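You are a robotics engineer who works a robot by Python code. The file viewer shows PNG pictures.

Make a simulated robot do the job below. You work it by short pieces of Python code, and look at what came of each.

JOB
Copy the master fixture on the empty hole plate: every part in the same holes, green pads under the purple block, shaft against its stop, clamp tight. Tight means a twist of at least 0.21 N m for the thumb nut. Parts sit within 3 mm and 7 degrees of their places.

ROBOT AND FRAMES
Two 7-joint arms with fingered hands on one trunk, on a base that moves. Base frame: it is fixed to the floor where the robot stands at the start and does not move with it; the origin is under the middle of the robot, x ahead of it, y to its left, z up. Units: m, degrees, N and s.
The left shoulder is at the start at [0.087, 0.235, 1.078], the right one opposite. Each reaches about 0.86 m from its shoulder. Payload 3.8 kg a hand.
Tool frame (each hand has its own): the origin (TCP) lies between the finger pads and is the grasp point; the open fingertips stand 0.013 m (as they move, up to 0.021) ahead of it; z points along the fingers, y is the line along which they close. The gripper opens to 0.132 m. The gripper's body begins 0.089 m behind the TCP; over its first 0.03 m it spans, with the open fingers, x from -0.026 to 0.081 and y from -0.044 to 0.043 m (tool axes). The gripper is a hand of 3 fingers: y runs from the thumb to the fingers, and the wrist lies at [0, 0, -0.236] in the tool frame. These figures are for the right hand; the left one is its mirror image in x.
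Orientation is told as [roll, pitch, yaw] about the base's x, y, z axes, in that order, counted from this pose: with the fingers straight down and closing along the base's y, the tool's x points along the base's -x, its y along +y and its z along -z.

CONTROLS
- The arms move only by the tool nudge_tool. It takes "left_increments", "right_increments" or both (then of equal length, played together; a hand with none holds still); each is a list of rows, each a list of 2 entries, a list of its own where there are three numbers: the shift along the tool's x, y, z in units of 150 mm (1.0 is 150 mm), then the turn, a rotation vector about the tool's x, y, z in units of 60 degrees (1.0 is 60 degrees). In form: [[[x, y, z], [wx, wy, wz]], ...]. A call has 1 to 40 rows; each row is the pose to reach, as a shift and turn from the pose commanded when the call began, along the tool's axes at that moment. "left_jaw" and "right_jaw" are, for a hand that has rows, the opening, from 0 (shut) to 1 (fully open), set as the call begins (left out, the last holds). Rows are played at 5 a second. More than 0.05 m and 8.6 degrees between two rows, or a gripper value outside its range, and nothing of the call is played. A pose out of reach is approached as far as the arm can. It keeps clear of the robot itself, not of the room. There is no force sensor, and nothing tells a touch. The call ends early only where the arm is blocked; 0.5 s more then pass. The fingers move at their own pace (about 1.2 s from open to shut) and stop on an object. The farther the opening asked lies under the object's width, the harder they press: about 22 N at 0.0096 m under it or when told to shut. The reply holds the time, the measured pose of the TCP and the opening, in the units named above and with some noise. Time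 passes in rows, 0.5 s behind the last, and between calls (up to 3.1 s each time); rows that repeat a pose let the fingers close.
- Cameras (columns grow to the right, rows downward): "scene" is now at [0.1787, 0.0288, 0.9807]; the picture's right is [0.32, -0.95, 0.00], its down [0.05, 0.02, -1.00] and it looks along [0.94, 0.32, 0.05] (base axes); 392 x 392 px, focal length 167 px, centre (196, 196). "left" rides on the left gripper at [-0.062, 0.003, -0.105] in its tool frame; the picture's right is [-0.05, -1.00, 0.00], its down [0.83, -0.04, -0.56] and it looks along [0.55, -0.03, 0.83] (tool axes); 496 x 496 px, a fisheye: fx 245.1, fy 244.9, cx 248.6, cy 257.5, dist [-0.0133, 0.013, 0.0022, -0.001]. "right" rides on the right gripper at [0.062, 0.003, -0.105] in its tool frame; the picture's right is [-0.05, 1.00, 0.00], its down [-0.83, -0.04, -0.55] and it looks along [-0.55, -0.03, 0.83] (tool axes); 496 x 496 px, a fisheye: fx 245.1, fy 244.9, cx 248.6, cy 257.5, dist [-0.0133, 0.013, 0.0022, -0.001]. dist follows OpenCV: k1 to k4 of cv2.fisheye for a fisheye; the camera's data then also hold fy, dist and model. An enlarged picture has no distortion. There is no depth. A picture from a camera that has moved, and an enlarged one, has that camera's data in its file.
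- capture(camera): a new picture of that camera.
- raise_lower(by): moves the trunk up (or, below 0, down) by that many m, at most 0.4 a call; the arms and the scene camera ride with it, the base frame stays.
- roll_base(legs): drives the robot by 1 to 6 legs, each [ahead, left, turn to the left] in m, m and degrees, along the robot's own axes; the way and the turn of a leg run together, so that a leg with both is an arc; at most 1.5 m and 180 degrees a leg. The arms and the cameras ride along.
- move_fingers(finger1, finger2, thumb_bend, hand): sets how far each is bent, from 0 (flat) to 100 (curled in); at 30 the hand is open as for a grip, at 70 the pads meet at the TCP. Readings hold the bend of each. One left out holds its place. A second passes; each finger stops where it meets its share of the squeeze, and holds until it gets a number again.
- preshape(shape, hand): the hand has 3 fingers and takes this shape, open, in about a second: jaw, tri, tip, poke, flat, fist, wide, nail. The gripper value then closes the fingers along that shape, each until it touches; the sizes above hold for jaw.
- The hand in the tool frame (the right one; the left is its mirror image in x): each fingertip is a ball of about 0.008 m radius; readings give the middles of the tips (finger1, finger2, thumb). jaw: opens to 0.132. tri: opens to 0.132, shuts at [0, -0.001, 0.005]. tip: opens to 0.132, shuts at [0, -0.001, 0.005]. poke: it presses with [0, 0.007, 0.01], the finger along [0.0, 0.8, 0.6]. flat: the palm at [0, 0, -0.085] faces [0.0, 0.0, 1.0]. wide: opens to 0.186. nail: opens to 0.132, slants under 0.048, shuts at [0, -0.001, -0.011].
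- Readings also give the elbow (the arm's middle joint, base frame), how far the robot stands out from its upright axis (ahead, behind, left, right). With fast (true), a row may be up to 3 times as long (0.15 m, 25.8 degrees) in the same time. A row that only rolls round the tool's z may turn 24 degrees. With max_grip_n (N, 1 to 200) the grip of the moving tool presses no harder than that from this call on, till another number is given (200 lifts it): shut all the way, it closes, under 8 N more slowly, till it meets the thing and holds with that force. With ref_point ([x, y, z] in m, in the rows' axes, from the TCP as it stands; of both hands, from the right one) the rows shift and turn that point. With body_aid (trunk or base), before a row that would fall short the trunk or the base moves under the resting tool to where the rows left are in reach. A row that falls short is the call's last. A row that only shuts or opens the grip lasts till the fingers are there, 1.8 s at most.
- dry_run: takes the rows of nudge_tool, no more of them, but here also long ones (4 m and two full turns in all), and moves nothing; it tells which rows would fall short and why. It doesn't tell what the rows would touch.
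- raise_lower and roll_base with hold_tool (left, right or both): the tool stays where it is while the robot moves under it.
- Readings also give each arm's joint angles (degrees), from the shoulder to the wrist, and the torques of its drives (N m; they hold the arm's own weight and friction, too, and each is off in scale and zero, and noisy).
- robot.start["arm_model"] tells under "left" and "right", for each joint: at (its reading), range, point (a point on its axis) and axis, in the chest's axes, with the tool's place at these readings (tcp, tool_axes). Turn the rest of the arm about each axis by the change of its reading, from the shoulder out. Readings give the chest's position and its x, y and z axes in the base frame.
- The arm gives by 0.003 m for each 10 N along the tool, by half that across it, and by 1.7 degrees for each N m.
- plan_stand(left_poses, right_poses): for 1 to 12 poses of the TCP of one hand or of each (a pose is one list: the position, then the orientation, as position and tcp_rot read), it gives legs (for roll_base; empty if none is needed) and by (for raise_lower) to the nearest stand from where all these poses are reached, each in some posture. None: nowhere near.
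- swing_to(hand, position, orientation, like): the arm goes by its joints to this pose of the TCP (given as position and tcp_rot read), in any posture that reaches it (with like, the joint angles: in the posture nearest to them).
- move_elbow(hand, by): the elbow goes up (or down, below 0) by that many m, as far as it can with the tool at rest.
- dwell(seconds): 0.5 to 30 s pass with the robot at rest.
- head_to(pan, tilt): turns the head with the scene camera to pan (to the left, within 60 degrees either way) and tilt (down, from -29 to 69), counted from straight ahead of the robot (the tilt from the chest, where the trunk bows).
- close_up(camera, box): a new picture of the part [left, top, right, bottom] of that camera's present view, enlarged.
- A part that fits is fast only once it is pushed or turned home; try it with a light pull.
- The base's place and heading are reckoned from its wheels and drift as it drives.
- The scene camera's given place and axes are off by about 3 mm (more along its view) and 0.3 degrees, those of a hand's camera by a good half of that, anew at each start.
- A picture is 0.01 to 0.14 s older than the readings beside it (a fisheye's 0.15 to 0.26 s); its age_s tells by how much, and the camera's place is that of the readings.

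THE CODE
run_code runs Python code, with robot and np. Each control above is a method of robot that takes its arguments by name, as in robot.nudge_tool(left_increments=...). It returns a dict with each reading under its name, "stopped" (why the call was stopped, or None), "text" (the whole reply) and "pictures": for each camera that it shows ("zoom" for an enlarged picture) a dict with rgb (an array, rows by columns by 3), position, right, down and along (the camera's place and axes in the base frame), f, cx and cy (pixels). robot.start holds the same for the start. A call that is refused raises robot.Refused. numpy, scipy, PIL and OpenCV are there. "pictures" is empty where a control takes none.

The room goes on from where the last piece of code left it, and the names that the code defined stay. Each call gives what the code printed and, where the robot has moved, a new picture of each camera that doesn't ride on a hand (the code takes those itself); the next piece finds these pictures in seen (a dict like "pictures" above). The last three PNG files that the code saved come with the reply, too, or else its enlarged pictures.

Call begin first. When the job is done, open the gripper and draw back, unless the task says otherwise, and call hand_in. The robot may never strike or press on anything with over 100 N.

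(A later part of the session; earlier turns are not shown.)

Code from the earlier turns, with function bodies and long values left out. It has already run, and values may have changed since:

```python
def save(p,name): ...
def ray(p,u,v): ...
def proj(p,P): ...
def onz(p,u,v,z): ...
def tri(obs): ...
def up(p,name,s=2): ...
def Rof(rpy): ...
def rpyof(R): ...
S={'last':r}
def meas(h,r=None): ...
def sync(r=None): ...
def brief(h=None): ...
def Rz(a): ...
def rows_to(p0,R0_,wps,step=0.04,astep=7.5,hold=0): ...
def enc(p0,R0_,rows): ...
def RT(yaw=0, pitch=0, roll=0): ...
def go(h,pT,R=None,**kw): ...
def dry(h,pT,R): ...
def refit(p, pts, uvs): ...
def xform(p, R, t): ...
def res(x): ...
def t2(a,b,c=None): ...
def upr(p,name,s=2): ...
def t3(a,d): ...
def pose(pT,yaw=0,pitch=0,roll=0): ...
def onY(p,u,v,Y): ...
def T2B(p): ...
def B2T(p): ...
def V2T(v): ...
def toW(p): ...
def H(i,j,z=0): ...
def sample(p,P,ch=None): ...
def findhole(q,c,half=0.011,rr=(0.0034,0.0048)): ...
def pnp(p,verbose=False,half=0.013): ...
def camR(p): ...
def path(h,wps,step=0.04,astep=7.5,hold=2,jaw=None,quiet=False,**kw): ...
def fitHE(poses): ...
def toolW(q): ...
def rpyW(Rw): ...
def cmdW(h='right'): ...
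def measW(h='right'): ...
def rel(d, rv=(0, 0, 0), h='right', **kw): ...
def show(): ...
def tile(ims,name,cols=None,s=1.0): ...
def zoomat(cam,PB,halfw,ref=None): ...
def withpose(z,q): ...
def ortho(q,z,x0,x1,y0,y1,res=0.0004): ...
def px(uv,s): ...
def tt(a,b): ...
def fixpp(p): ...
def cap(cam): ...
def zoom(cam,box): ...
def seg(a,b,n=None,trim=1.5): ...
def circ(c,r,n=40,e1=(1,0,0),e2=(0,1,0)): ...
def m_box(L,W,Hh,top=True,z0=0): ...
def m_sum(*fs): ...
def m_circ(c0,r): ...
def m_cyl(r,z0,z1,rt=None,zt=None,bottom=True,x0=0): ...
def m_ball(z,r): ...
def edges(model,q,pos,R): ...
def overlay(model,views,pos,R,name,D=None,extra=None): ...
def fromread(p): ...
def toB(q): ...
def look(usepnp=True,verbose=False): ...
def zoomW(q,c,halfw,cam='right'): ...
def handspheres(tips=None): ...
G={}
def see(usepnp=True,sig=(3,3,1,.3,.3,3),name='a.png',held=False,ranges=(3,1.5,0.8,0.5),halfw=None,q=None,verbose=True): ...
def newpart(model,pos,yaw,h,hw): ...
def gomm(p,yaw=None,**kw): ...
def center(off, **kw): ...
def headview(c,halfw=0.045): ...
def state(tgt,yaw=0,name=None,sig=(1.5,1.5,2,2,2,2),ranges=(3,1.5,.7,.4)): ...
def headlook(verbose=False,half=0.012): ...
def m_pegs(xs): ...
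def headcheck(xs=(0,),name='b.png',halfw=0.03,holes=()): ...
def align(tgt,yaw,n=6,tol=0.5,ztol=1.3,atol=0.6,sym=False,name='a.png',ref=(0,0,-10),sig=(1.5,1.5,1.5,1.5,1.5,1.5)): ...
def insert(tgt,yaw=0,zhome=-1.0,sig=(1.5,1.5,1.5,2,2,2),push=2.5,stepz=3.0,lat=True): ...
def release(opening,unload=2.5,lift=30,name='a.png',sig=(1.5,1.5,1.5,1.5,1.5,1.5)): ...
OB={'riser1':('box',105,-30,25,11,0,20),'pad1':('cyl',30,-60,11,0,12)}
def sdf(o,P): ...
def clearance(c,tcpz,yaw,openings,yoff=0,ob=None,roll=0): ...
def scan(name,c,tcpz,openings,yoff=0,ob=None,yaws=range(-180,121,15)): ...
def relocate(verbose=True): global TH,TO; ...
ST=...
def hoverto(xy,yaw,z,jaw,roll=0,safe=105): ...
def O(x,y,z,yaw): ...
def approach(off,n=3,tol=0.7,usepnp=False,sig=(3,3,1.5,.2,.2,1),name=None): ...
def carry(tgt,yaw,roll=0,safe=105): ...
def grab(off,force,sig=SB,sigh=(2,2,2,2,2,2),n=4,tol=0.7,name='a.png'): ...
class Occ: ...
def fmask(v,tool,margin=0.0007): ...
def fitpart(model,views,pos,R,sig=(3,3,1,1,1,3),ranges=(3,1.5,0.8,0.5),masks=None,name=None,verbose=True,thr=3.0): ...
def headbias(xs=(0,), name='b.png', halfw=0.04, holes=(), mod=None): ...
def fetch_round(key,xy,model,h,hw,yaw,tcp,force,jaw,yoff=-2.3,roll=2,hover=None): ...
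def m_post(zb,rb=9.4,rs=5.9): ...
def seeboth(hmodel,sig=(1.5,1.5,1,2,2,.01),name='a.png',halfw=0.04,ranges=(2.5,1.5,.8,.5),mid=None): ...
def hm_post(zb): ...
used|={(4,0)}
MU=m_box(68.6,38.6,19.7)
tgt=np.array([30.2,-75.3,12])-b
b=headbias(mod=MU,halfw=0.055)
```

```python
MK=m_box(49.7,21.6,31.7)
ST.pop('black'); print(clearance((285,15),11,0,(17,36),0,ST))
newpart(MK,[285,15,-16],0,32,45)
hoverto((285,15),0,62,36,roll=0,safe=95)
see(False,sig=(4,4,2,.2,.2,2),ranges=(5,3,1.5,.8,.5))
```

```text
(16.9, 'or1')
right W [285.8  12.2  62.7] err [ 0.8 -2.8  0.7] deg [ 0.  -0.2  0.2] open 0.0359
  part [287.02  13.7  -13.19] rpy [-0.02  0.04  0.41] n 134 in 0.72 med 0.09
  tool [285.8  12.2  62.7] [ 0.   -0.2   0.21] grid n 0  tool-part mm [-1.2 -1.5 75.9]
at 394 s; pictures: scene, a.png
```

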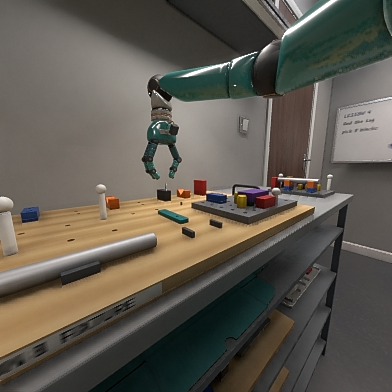

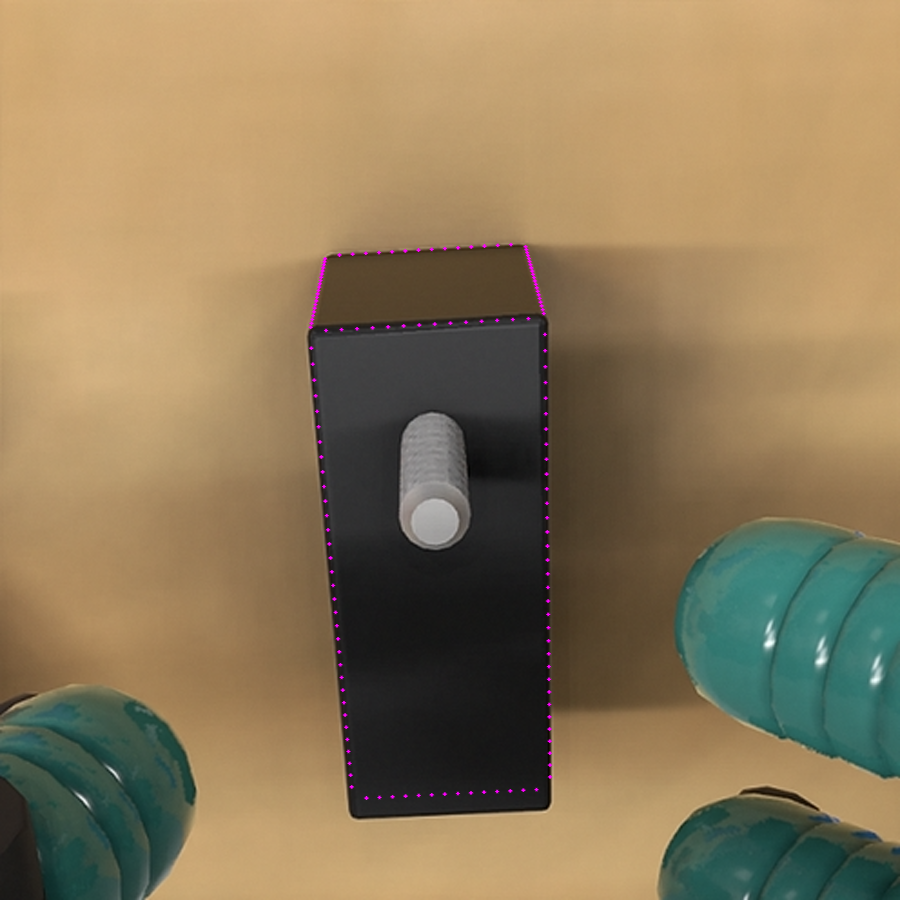

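```python
for L,W_,Hh in [(51,21.6,31.6),(51.6,21.6,31.6),(51.6,22,31.6),(52,22,32),(52.5,22.4,32)]:
    print(L,W_,Hh,end=''); fitpart(m_box(L,W_,Hh),[G['z']],G['pos']+[.0007,0,-.001],G['R'],sig=(2,2,4,.01,.01,1),ranges=(3,1.5,.8,.5))
MK=m_box(51.5,21.7,31.6); G['model']=MK; G['pos']=G['pos']+[.0007,0,-.001]
see(False,sig=(2,2,4,.01,.01,1))
```

```text
51 21.6 31.6  part [287.33  13.6  -10.24] rpy [-0.02  0.04  0.18] n 151 in 0.87 med 0.06
51.6 21.6 31.6  part [287.49  13.6  -10.97] rpy [-0.02  0.04  0.25] n 150 in 0.98 med 0.09
51.6 22 31.6  part [288.38  13.59 -12.56] rpy [-0.02  0.04  0.18] n 152 in 0.99 med 0.03
52 22 32  part [288.09  13.58 -12.82] rpy [-0.02  0.04  0.23] n 150 in 0.81 med 0.05
52.5 22.4 32  part [288.93  13.57 -15.45] rpy [-0.02  0.04  0.22] n 150 in 0.73 med 0.06
  part [287.41  13.62 -10.74] rpy [-0.02  0.04  0.25] n 150 in 0.87 med 0.05
  tool [285.8  12.2  62.7] [ 0.   -0.2   0.21] grid n 0  tool-part mm [-1.6 -1.4 73.5]
at 394 s; pictures: a.png
```

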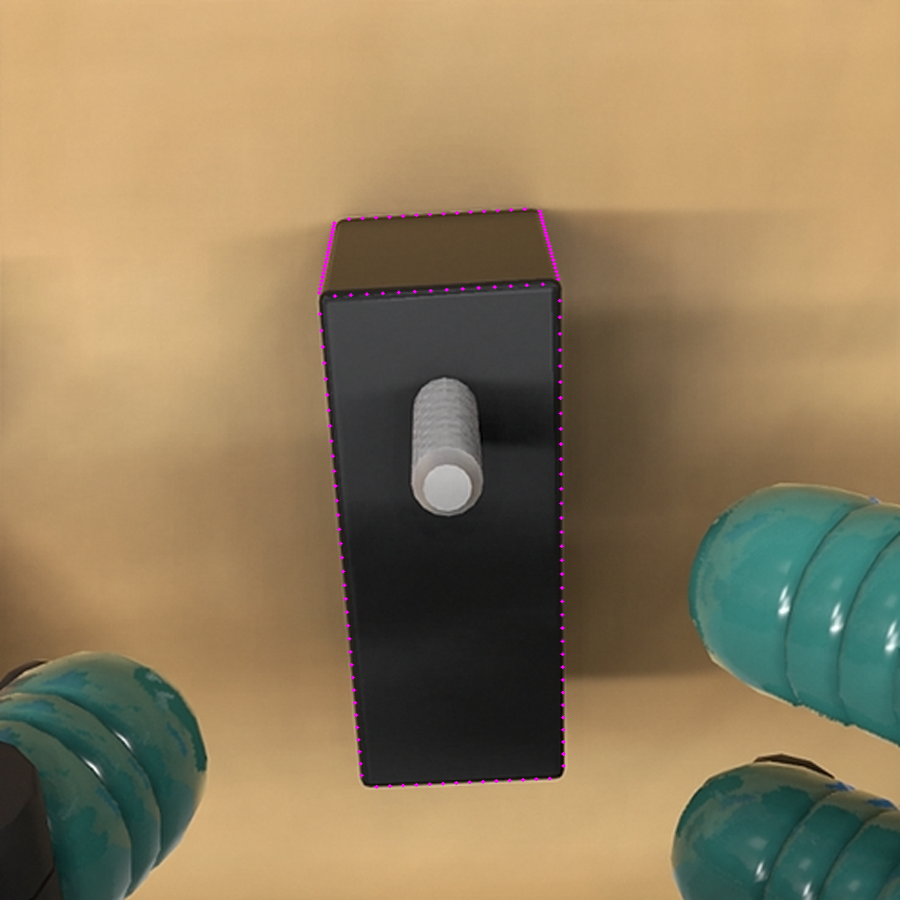

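```python
MK=m_box(51.6,22,31.6); G['model']=MK
see(False,sig=(2,2,4,.01,.01,1),name=None)
grab(O(-0.5,-0.6,27,0),16,name=None)
rel((0,0,8),step=0.002,quiet=True); see(False,held=True,sig=(2,2,2,2,2,2),name=None)
carry((30,-165,30),-90,safe=100)
align([30,-165,14],-90,name='a.png',tol=0.8,atol=0.7)
b=headbias((-15,15),holes=[(30,-150,0),(30,-180,0)],halfw=0.05)
```

```text
part [288.09  13.62 -12.16] rpy [-0.02  0.04  0.2 ] n 151 in 0.82 med 0.11
  tool [285.8  12.2  62.7] [ 0.   -0.2   0.21] grid n 0  tool-part mm [-2.2 -1.4 74.9]
  approach err [0.1 1.7 4.6] meas-cmd z 0.6
  approach err [0.2 0.1 0. ] meas-cmd z -1.0
right W [287.1  13.9   9.3] err [ 0.9 -0.3 -1.2] deg [ 0.  -0.2  0.2] open 0.016
[[0.0113, 0.0168, 0.0055], [-0.0122, 0.0171, 0.0054], [-0.0002, -0.0179, 0.0041]]
  part [286.91  14.55 -16.98] rpy [-0.02  0.02  0.38] n 136 in 0.85 med 0.06
  tool [287.1  13.9   9.3] [ 0.   -0.2   0.21] grid n 0  tool-part mm [ 0.2 -0.6 26.3]
  part [286.23  16.07  -7.75] rpy [-0.34 -0.37  0.33] n 138 in 0.90 med 0.08
  tool [286.3  15.5  18. ] [ 0.   -0.2   0.21] grid n 0  tool-part mm [ 0.1 -0.6 25.8]
  opening 0.016
  part [288.    12.48  -0.59] rpy [-0.71 -1.94  0.38] n 134 in 0.96 med 0.07
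  tool [287.4  12.   25.6] [ 0.   -0.2   0.21] grid n 0  tool-part mm [-0.6 -0.4 26.2]
right W [  29.9 -165.1   56.2] err [ 0.3 -0.7  0. ] deg [-0.1 -0.   0.2] open 0.016
 it 0 err mm [  1.84  -0.49 -16.04] deg [ 1.1  -1.1  -0.39] grid 15
 it 1 err mm [ 0.52 -0.15 -1.33] deg [-0.04 -0.03 -0.18] grid 11
 it 2 err mm [-0.11 -0.66 -0.38] deg [-0.09  0.   -0.19] grid 12
  head shift [0.08 0.01 0.47] along ray 0.55 rest [-0.02 -0.01  0.01] bias [-0.01  0.21  0.5 ]
at 408 s; pictures: scene, a.png, b.png
```

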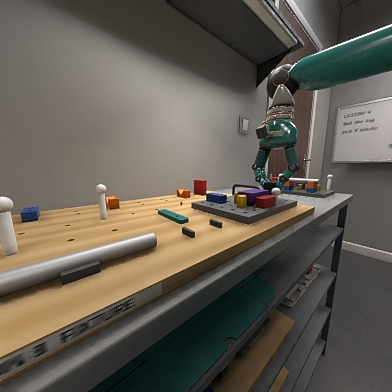

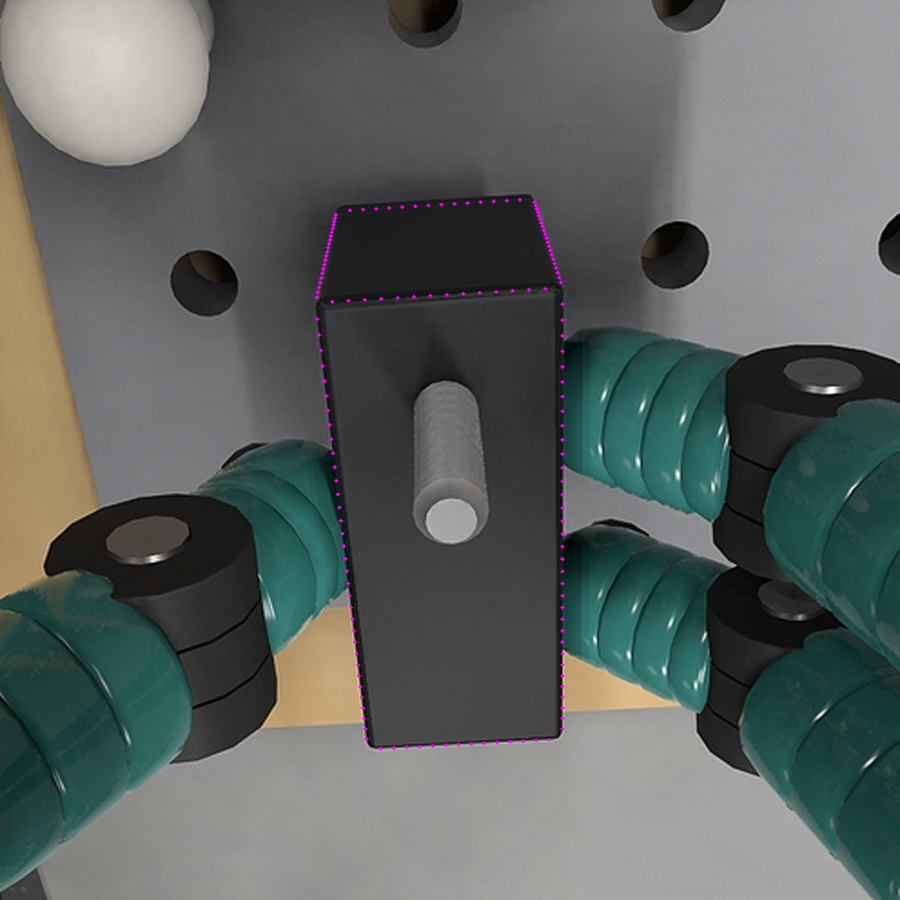

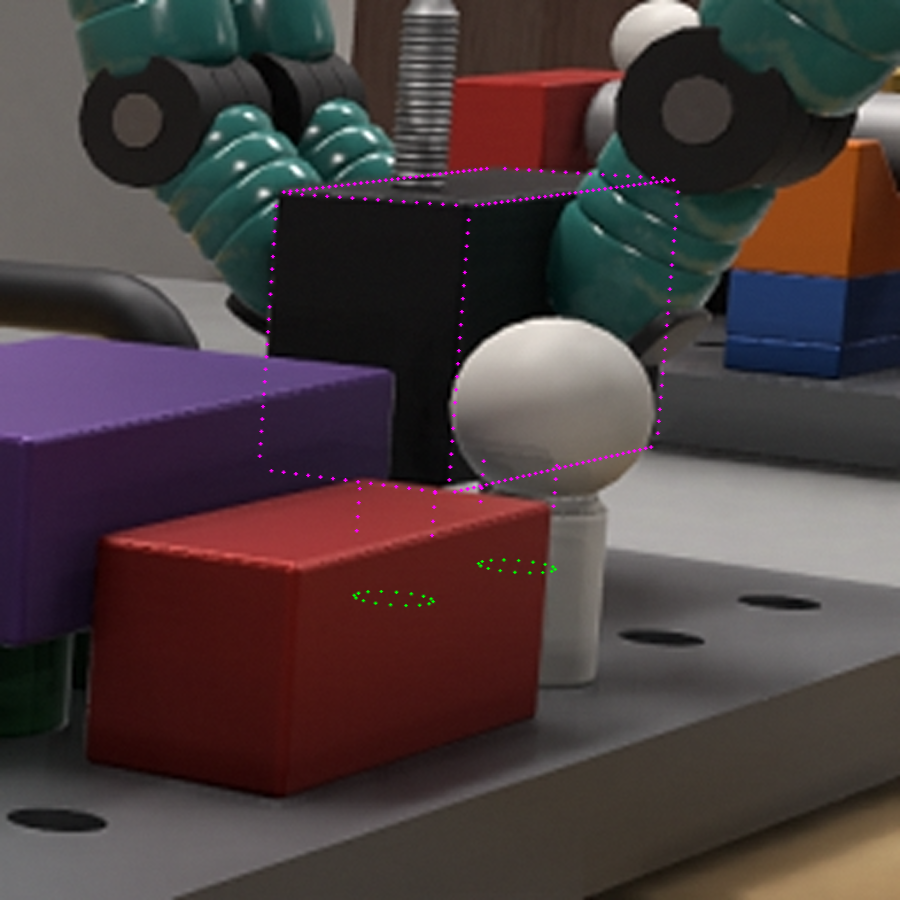

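```python
see(True,held=True,sig=(1.5,1.5,2,3,3,2),name=None,ranges=(1.5,1,.6))
tgt=np.array([30,-165.1,0])-b
align(tgt+[0,0,13],-90,name=None,tol=0.6,atol=0.9)
left=insert(tgt,-90,zhome=0,push=2.8)
up(headview([30,-165,22],0.05),'b.png',2)
```

```text
part [  30.12 -164.43   14.32] rpy [ -0.     0.03 -89.86] n 136 in 0.90 med 0.04
  tool [  29.4 -164.2   40.5] [  0.71   1.01 -90.07] grid n 12  tool-part mm [-0.7  0.2 26.2]
 it 0 err mm [-0.11 -0.96 -1.89] deg [-0.06  0.01 -0.19] grid 12
 it 1 err mm [ 0.39 -0.18 -0.07] deg [-0.03  0.01 -0.15] grid 11
  part-tgt [-0.39  0.19 13.1 ] rpy [ 0.1 -0.   0.2] tool-part [-0.7  0.1 26.1] tool-cmd [-1.5  0.9 -0.1] grid 11 tq [3.97, 2.0, 6.09, -1.34]
  part-tgt [-0.49  0.31 10.64] rpy [0.2 0.  0.2] tool-part [-0.7  0.  26. ] tool-cmd [-1.7  1.   0.4] grid 11 tq [3.52, 1.56, 5.76, -1.18]
  part-tgt [ 0.36 -0.27  6.76] rpy [-0.1  0.4  0.2] tool-part [-0.4  0.1 25.9] tool-cmd [-0.7  0.7 -0.6] grid 12 tq [4.21, 1.6, 5.92, -1.35]
  part-tgt [ 0.36 -0.39  3.54] rpy [-0.2  0.1  0.2] tool-part [-0.5  0.2 26. ] tool-cmd [-0.7  0.5 -0.7] grid 11 tq [4.01, 2.23, 6.24, -1.09]
  part-tgt [0.27 0.04 1.24] rpy [-0.3  0.6  0.2] tool-part [-0.3  0.1 25.8] tool-cmd [-0.4  0.8 -0.2] grid 11 tq [3.62, 1.17, 6.43, -1.07]
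  part-tgt [ 0.3  -0.24 -0.2 ] rpy [-0.5  0.1  0.1] tool-part [-0.6  0.4 25.8] tool-cmd [-0.5  0.7  0.6] grid 11 tq [3.46, 1.55, 4.93, -1.35]
  part-tgt [ 0.35 -0.31 -0.27] rpy [-0.6 -0.   0.2] tool-part [-0.7  0.4 25.6] tool-cmd [-0.5  0.6  1.4] grid 11 tq [2.42, 1.42, 4.88, -0.4]
  part-tgt [ 0.35 -0.38 -0.34] rpy [-0.7 -0.   0.2] tool-part [-0.6  0.5 25.5] tool-cmd [-0.3  0.5  2.1] grid 11 tq [2.69, 1.18, 3.91, -0.16]
  part-tgt [ 0.32 -0.37 -0.25] rpy [-0.7  0.1  0.1] tool-part [-0.6  0.5 25.3] tool-cmd [-0.1  0.4  3. ] grid 10 tq [2.07, 0.75, 3.14, -0.25]
 end: left -0.2 load 3.1 slip 0.8
at 415 s; pictures: scene, b.png
```

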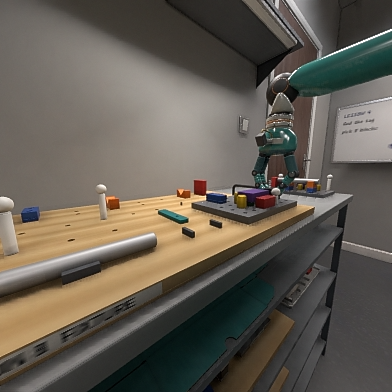

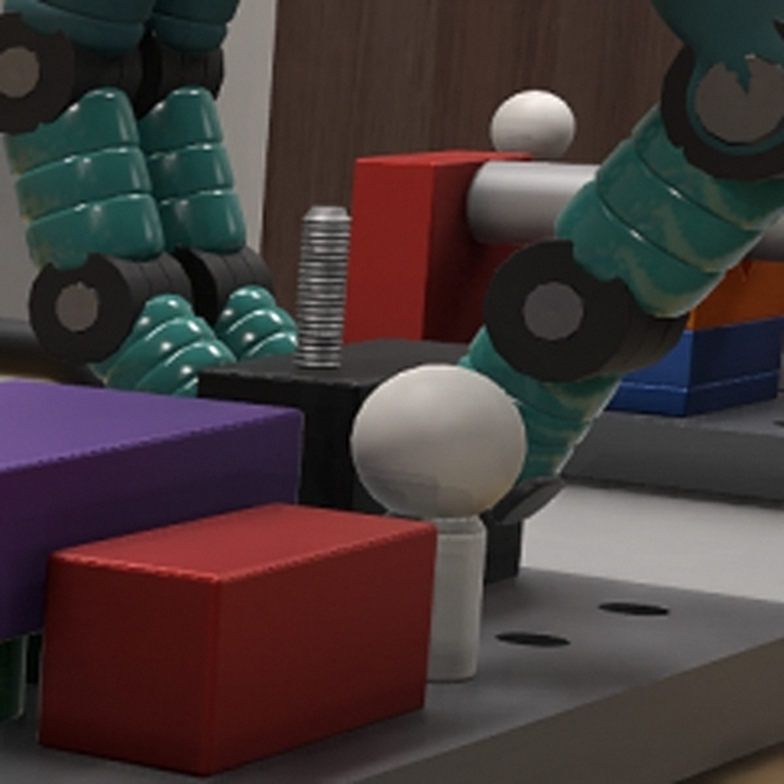

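```python
release(32,unload=3,sig=(2,2,2,.5,.5,1),name=None,lift=40); used|={(5,1),(6,1)}; OB['black']=('box',30,-165,11,26,0,32)
def m_strap(L=90,W_=19.6,Hh=7.8,hx=-20,hr=3.6,tr=3.0):
    def f(c):
        hx_,hy=L/2,W_/2
        o=[seg((-hx_,-hy,Hh),(hx_,-hy,Hh),trim=tr),seg((-hx_,hy,Hh),(hx_,hy,Hh),trim=tr),seg((-hx_,-hy,Hh),(-hx_,hy,Hh),12,trim=tr),seg((hx_,-hy,Hh),(hx_,hy,Hh),12,trim=tr),circ((hx,0,Hh),hr,32)]
        if c[1]>hy+15: o.append(seg((-hx_,hy,0),(hx_,hy,0),trim=tr))
        if c[1]<-hy-15: o.append(seg((-hx_,-hy,0),(hx_,-hy,0),trim=tr))
        if c[0]<-hx_-15: o.append(seg((-hx_,-hy,0),(-hx_,hy,0),10,trim=tr))
        if c[0]>hx_+15: o.append(seg((hx_,-hy,0),(hx_,hy,0),10,trim=tr))
        return o
    return f
newpart(m_strap(),[110,91,-16],0,8,58)
hoverto((108,91),0,45,40,roll=0,safe=100)
see(True,sig=(4,4,1,.2,.2,3),ranges=(5,3,1.5,.8,.5))
up(headview([110,91,-12],0.055),'b.png',2)
```

```text
part [  30.41 -165.6    -0.72] rpy [ -0.1   -0.6  -89.84] n 150 in 0.98 med 0.02
  tool [  29.1 -164.6   64.3] [  0.72   1.12 -90.06] grid n 15  tool-part mm [-1.3  1.  65. ]
right W [107.5  91.5  45. ] err [-0.5  0.5  0. ] deg [-0.1 -0.1  0.2] open 0.0379
  part [108.89  95.54 -15.53] rpy [-0.   -0.02 -0.63] n 152 in 0.90 med 0.08
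  tool [107.2  92.3  45.6] [-0.24  0.11  0.16] grid n 13  tool-part mm [-1.7 -3.3 61.1]
at 424 s; pictures: scene, a.png, b.png
```

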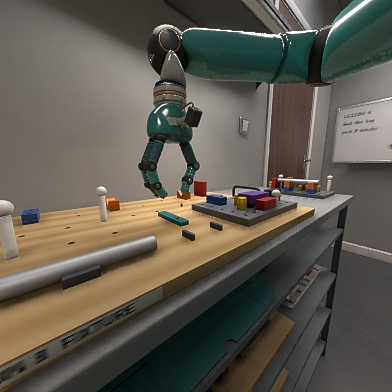

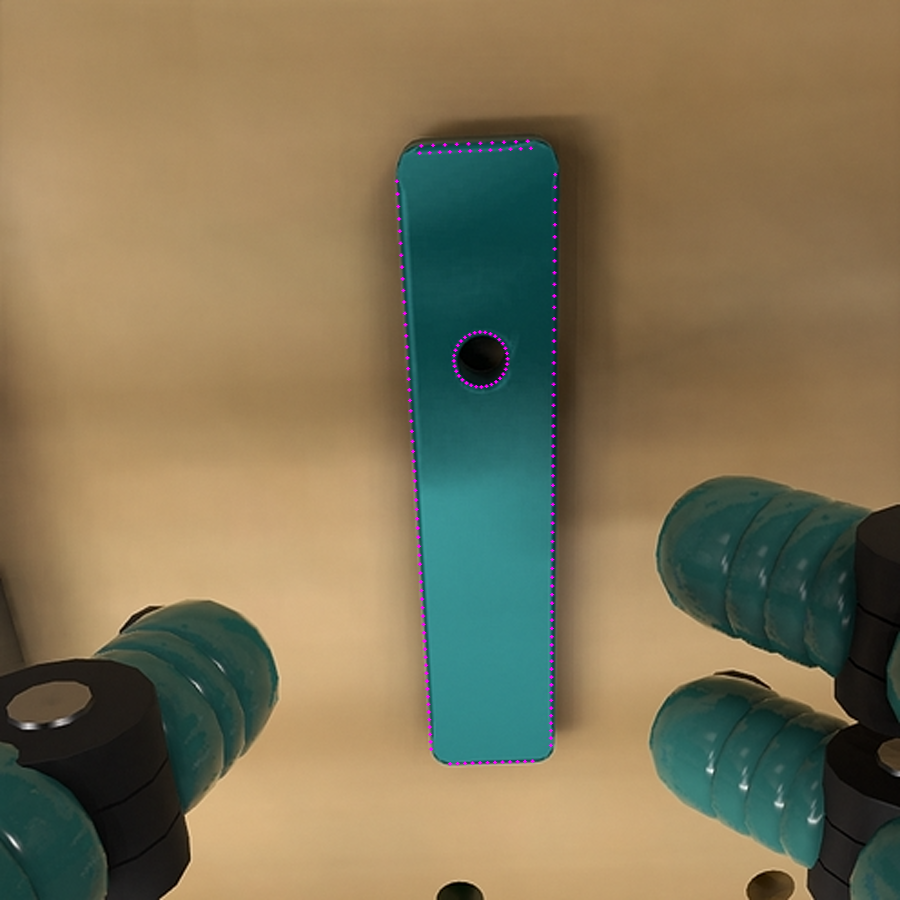

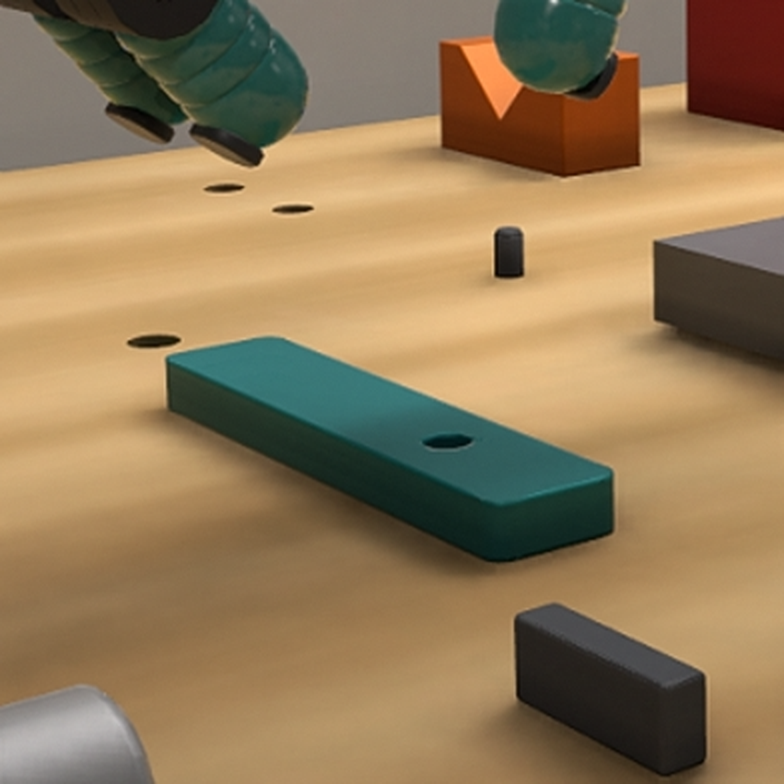

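```python
for L,W_,hx in [(91,20,-19.5),(91.6,20,-19.5),(92,20,-20),(92,20,-19)]:
    print(L,W_,hx,end=''); fitpart(m_strap(L,W_,7.8,hx,3.6),[G['z']],G['pos'],G['R'],sig=(2,2,3,.01,.01,1),ranges=(1.5,.8,.5))
MS=m_strap(91.6,20,7.8,-19.5,3.6); G['model']=MS
r=robot.preshape(shape='nail',hand='right'); S['last']=r
rel((0,0,0),(0,0,-0.7),jaw=30/132,hold=6); print(S['last']['right_fingertips'])
see(True,sig=(2,2,2,.1,.1,1),name=None)
approach(np.array([-14,-0.6,9.0]),n=3,sig=(2,2,1,.1,.1,1),name='a.png')
up(headview([96,95,-8],0.055),'b.png',2)
```

```text
91 20 -19.5  part [108.5   95.8  -15.33] rpy [-0.   -0.02 -0.53] n 177 in 0.94 med 0.03
91.6 20 -19.5  part [108.85  95.8  -16.  ] rpy [-0.   -0.02 -0.55] n 186 in 0.90 med 0.08
92 20 -20  part [108.99  95.79 -15.53] rpy [-0.   -0.02 -0.55] n 164 in 0.95 med 0.05
92 20 -19  part [109.02  95.79 -15.69] rpy [-0.   -0.02 -0.56] n 168 in 0.91 med 0.05
right W [109.7  90.1  45.3] err [ 1.7 -0.9  0.3] deg [-0.1 -0.1  0.1] open 0.0415
[[0.0117, 0.0239, -0.0099], [-0.0109, 0.0239, -0.0101], [-0.0005, -0.0277, -0.0122]]
  part [108.84  95.78 -15.87] rpy [-0.   -0.01 -0.55] n 185 in 0.91 med 0.07
  tool [108.   91.7  44.7] [-0.18 -0.03 -0.63] grid n 13  tool-part mm [-0.8 -4.1 60.6]
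  approach err [-1.5 -0.9  0.1] meas-cmd z -0.5
  approach err [ 0.8 -1.1 -0.7] meas-cmd z -1.4
  approach err [0.3 0.2 0.9] meas-cmd z 0.1
at 430 s; pictures: scene, a.png, b.png
```

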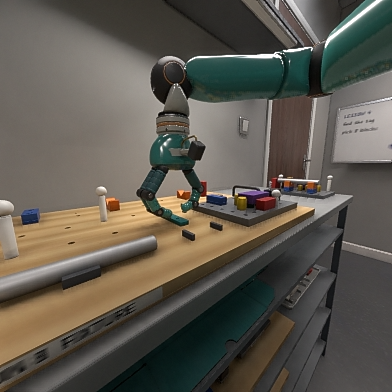

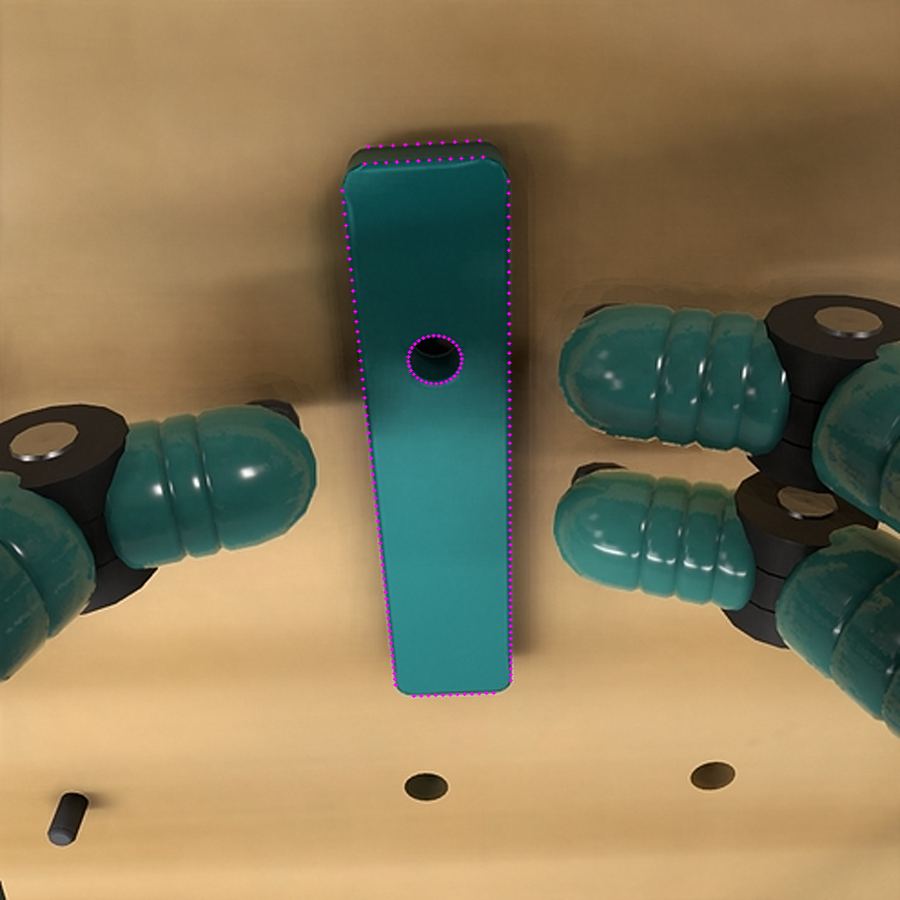

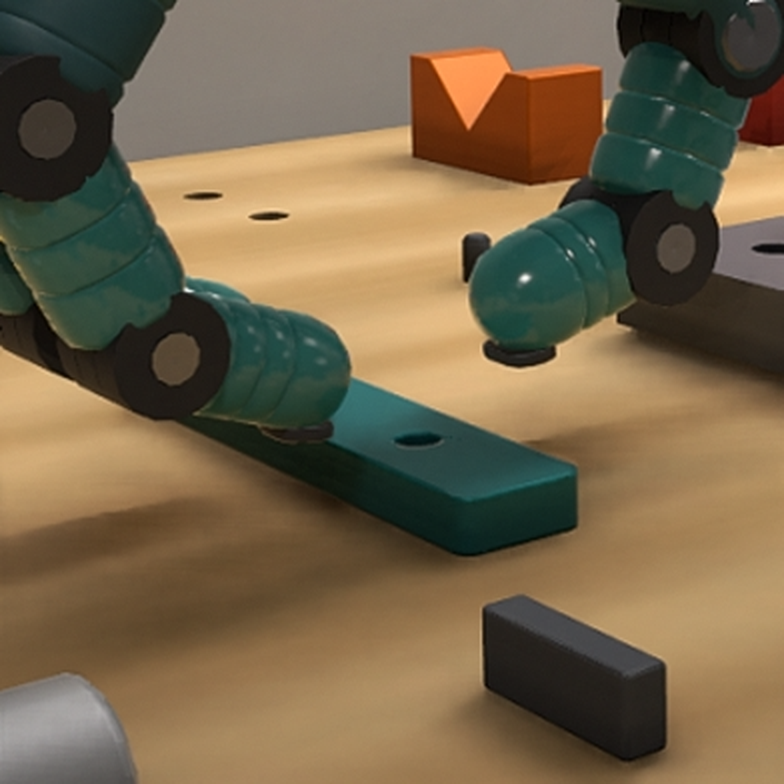

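```python
rel((0,0,0),(1.5,0,0),hold=3); print(S['last']['right_fingertips'])
see(False,sig=(2,2,1,.1,.1,1),name=None)
approach(np.array([-14,-0.6,3.0]),n=2,sig=(2,2,1,.1,.1,1))
for k in range(7):
    z0=(G['tool'][0]-G['pos'])[2]*1000
    rel((0,0,-1.2),quiet=True); see(False,sig=(2,2,1,.1,.1,1),name=None,verbose=False)
    ld=(measW()[0]-cmdW()[0])[2]*1000
    print(((G['tool'][0]-G['pos'])*1000).round(1),'meas-cmd z %.1f'%ld,S['last']['right_joint torques'][:4])
    if ld>1.8: break
up(headview([96,95,-8],0.045),'b.png',2)
```

```text
right W [96.7 94.4 -5.7] err [ 0.8 -0.6  0.2] deg [-0.2 -0.   0.1] open 0.0303
[[0.0118, 0.0229, -0.0117], [-0.0116, 0.0229, -0.0099], [-0.0002, -0.0236, -0.012]]
  part [109.59  95.   -15.6 ] rpy [-0.    0.02 -0.54] n 186 in 0.92 med 0.05
  tool [96.7 94.4 -5.7] [ 1.3   0.   -0.59] grid n 0  tool-part mm [-12.8  -0.6   9.9]
  approach err [-0.   1.   0.1] meas-cmd z -0.6
  approach err [-1.2  0.5  0.7] meas-cmd z 0.8
[-15.   -0.2   2. ] meas-cmd z -0.0 [10.02, 3.15, 5.38, -0.63]
[-14.9  -0.2   0.4] meas-cmd z -0.5 [10.54, 3.71, 5.32, -0.47]
[-14.4  -0.5  -0.7] meas-cmd z -0.7 [10.23, 3.4, 5.92, -0.47]
[-14.7  -1.6  -1.8] meas-cmd z -0.8 [10.33, 4.19, 5.37, -0.79]
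[-14.9  -0.1  -2.6] meas-cmd z 0.4 [10.21, 3.73, 5.26, -0.46]
[-15.5  -0.9  -4.2] meas-cmd z -0.7 [10.59, 3.79, 5.55, -0.46]
[-15.3  -1.3  -4.8] meas-cmd z 0.1 [10.39, 3.57, 5.06, -0.76]
at 437 s; pictures: scene, b.png
```

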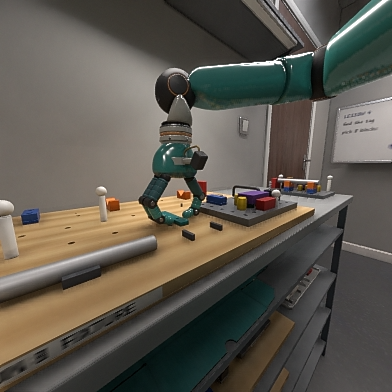

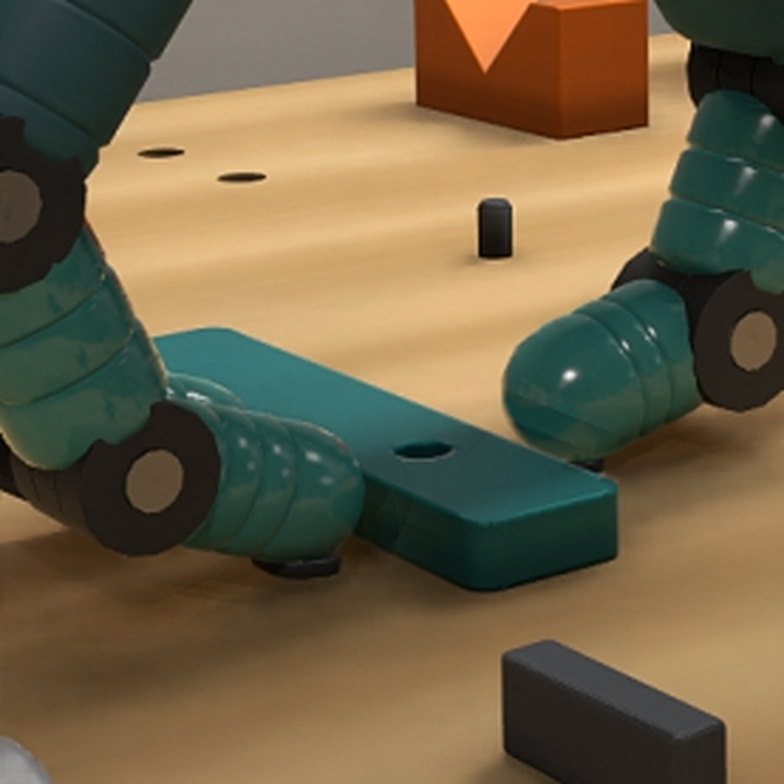

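```python
print(S['last']['right_fingertips']); ims=[]
for k in range(3):
    rel((0.3,0.2,-1.0),quiet=True); see(False,sig=(2,2,1,.1,.1,1),name=None,verbose=False)
    ld=(measW()[0]-cmdW()[0])[2]*1000
    print(((G['tool'][0]-G['pos'])*1000).round(1),'meas-cmd z %.1f'%ld,S['last']['right_joint torques'][:4],S['last']['right_fingertips'])
    ims.append(headview([96,95,-8],0.04))
    if ld>1.8: break
tile(ims,'b.png',s=1.3)
```

```text
[[0.0118, 0.0229, -0.0117], [-0.0116, 0.0229, -0.0099], [-0.0002, -0.0236, -0.012]]
[-14.9  -0.1  -5.7] meas-cmd z 0.3 [9.07, 3.58, 4.65, -0.26] [[0.0118, 0.0229, -0.0117], [-0.0117, 0.0231, -0.0104], [-0.0002, -0.0236, -0.012]]
[-14.8  -0.4  -5.8] meas-cmd z 1.2 [9.34, 2.24, 4.21, -0.5] [[0.0118, 0.0229, -0.0117], [-0.0117, 0.0231, -0.0104], [-0.0002, -0.0236, -0.012]]
[-14.7  -0.6  -5.7] meas-cmd z 2.3 [9.04, 1.33, 4.25, -0.98] [[0.0118, 0.0229, -0.0117], [-0.0117, 0.0231, -0.0104], [-0.0002, -0.0236, -0.012]]
at 439 s; pictures: scene, b.png
```

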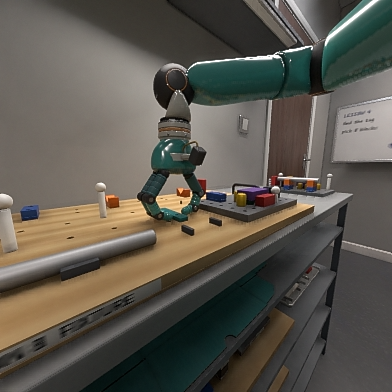

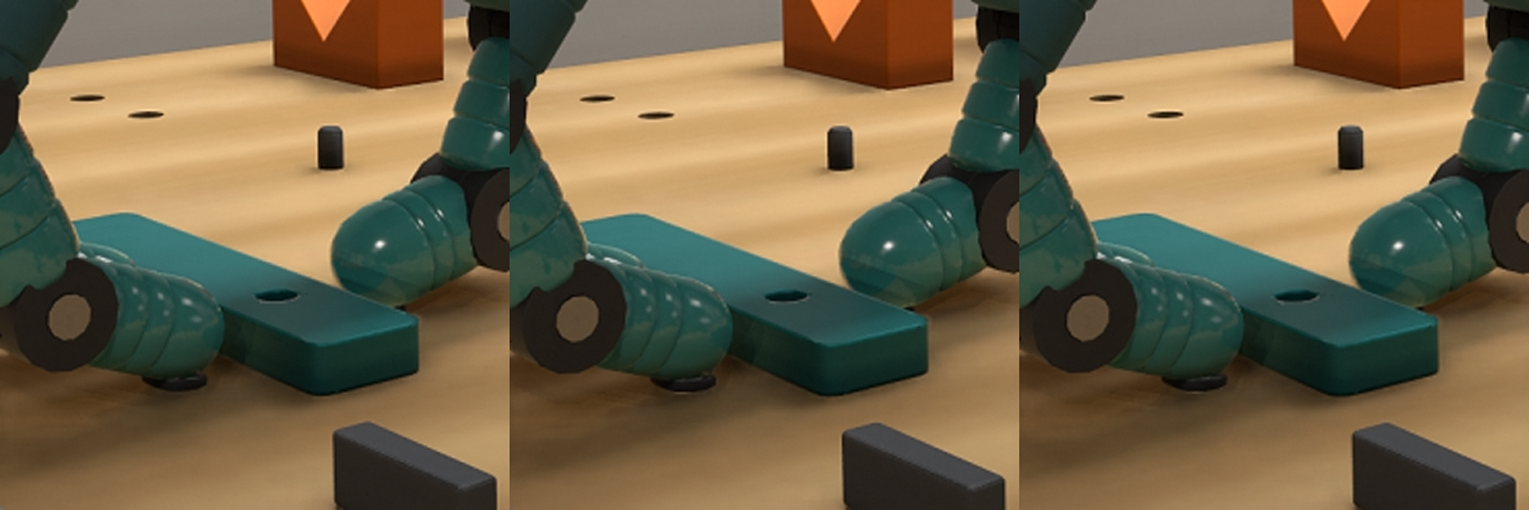

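```python
rel((0,0,1.2),quiet=True,hold=1)
rel((0,0,0),jaw=0,hold=8,max_grip_n=5); print(S['last']['right_fingertips'])
see(False,sig=(2,2,1,1,1,2),name=None); h1_=headview([96,95,-8],0.045)
rel((0,0,8),step=0.004); print(S['last']['right_fingertips'])
see(False,held=True,sig=(2,2,4,3,3,2),name='a.png')
tile([h1_,headview([96,95,-8],0.045)],'b.png',s=1.7)
```

```text
right W [ 96.9  94.1 -22. ] err [ 0.7 -0.9  0.6] deg [-0.2 -0.   0.1] open 0.0158
[[0.0124, 0.0139, -0.0112], [-0.013, 0.0143, -0.0109], [-0.0002, -0.0203, -0.0138]]
  part [109.06  92.33 -15.06] rpy [ 0.03 -0.7  -1.03] n 76 in 0.87 med 0.12
  tool [ 96.9  94.1 -22. ] [ 1.3   0.   -0.59] grid n 0  tool-part mm [-12.2   1.8  -6.9]
right W [ 95.7  95.2 -14.3] err [-0.4  0.1  0.3] deg [-0.2  0.1  0.2] open 0.0154
[[0.0124, 0.0139, -0.0112], [-0.013, 0.0143, -0.0109], [-0.0002, -0.0196, -0.0122]]
  part [109.69  93.03  -8.77] rpy [0.96 1.07 0.37] n 159 in 0.90 med 0.04
  tool [ 95.7  95.2 -14.3] [ 1.3   0.1  -0.49] grid n 0  tool-part mm [-14.    2.1  -5.5]
at 443 s; pictures: scene, a.png, b.png
```

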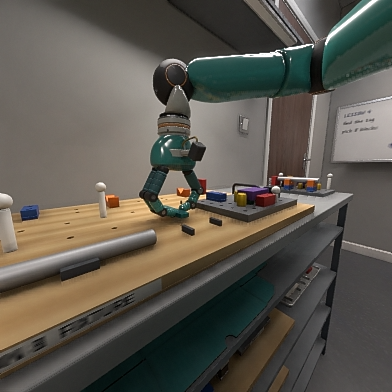

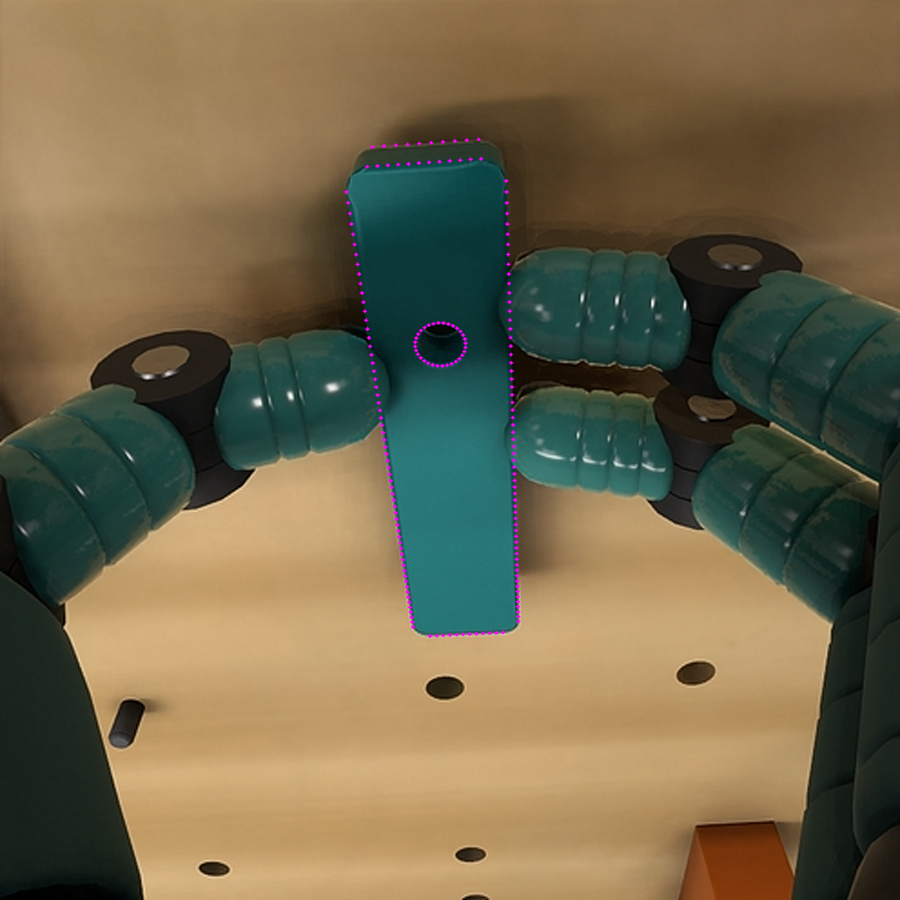

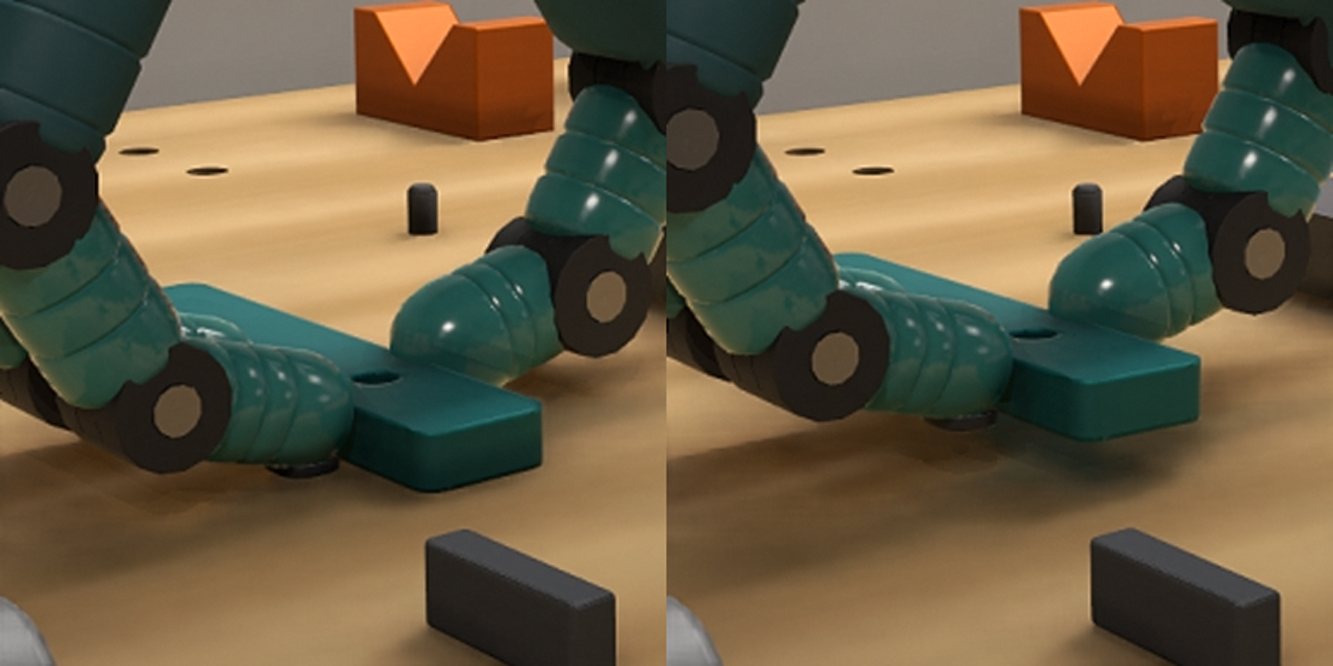

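```python
S['last']=robot.dwell(seconds=2)
see(False,held=True,sig=(2,2,2,3,3,2),name=None)
rel((0,0,70),step=0.008)
see(False,held=True,sig=(2,2,2,3,3,2),name=None)
p=cmdW()[0]
path('right',[(T2B([0.03,-0.14,p[2]+0.003]),RT(90,0,1.4))],step=0.018,astep=6)
see(True,held=True,sig=(2,2,2,3,3,2),name='a.png'); up(G['q'],'c.png',1.5)
up(headview([30,-140,50],0.065),'b.png',2)
```

```text
part [109.91  93.    -8.75] rpy [1.32 1.11 0.37] n 157 in 0.94 med 0.03
  tool [ 95.9  95.1 -14.3] [ 1.3   0.1  -0.49] grid n 0  tool-part mm [-14.    2.1  -5.5]
right W [95.  93.5 55.5] err [-1.1 -1.5  0.1] deg [-0.2 -0.   0.2] open 0.0154
  part [109.07  91.41  60.89] rpy [1.37 0.94 0.36] n 160 in 0.93 med 0.04
  tool [95.  93.5 55.5] [ 1.3   0.   -0.49] grid n 0  tool-part mm [-14.1   2.1  -5.4]
right W [  29.3 -141.3   56.5] err [-0.7 -1.3 -1.9] deg [-0.1 -0.4  0. ] open 0.0154
  part [  31.14 -126.63   62.78] rpy [ 1.2   1.15 90.89] n 156 in 0.92 med 0.06
  tool [  29.1 -140.8   57.5] [ 1.12 -0.05 90.01] grid n 13  tool-part mm [ -2.  -14.2  -5.3]
at 451 s; pictures: scene, a.png, c.png, b.png
```

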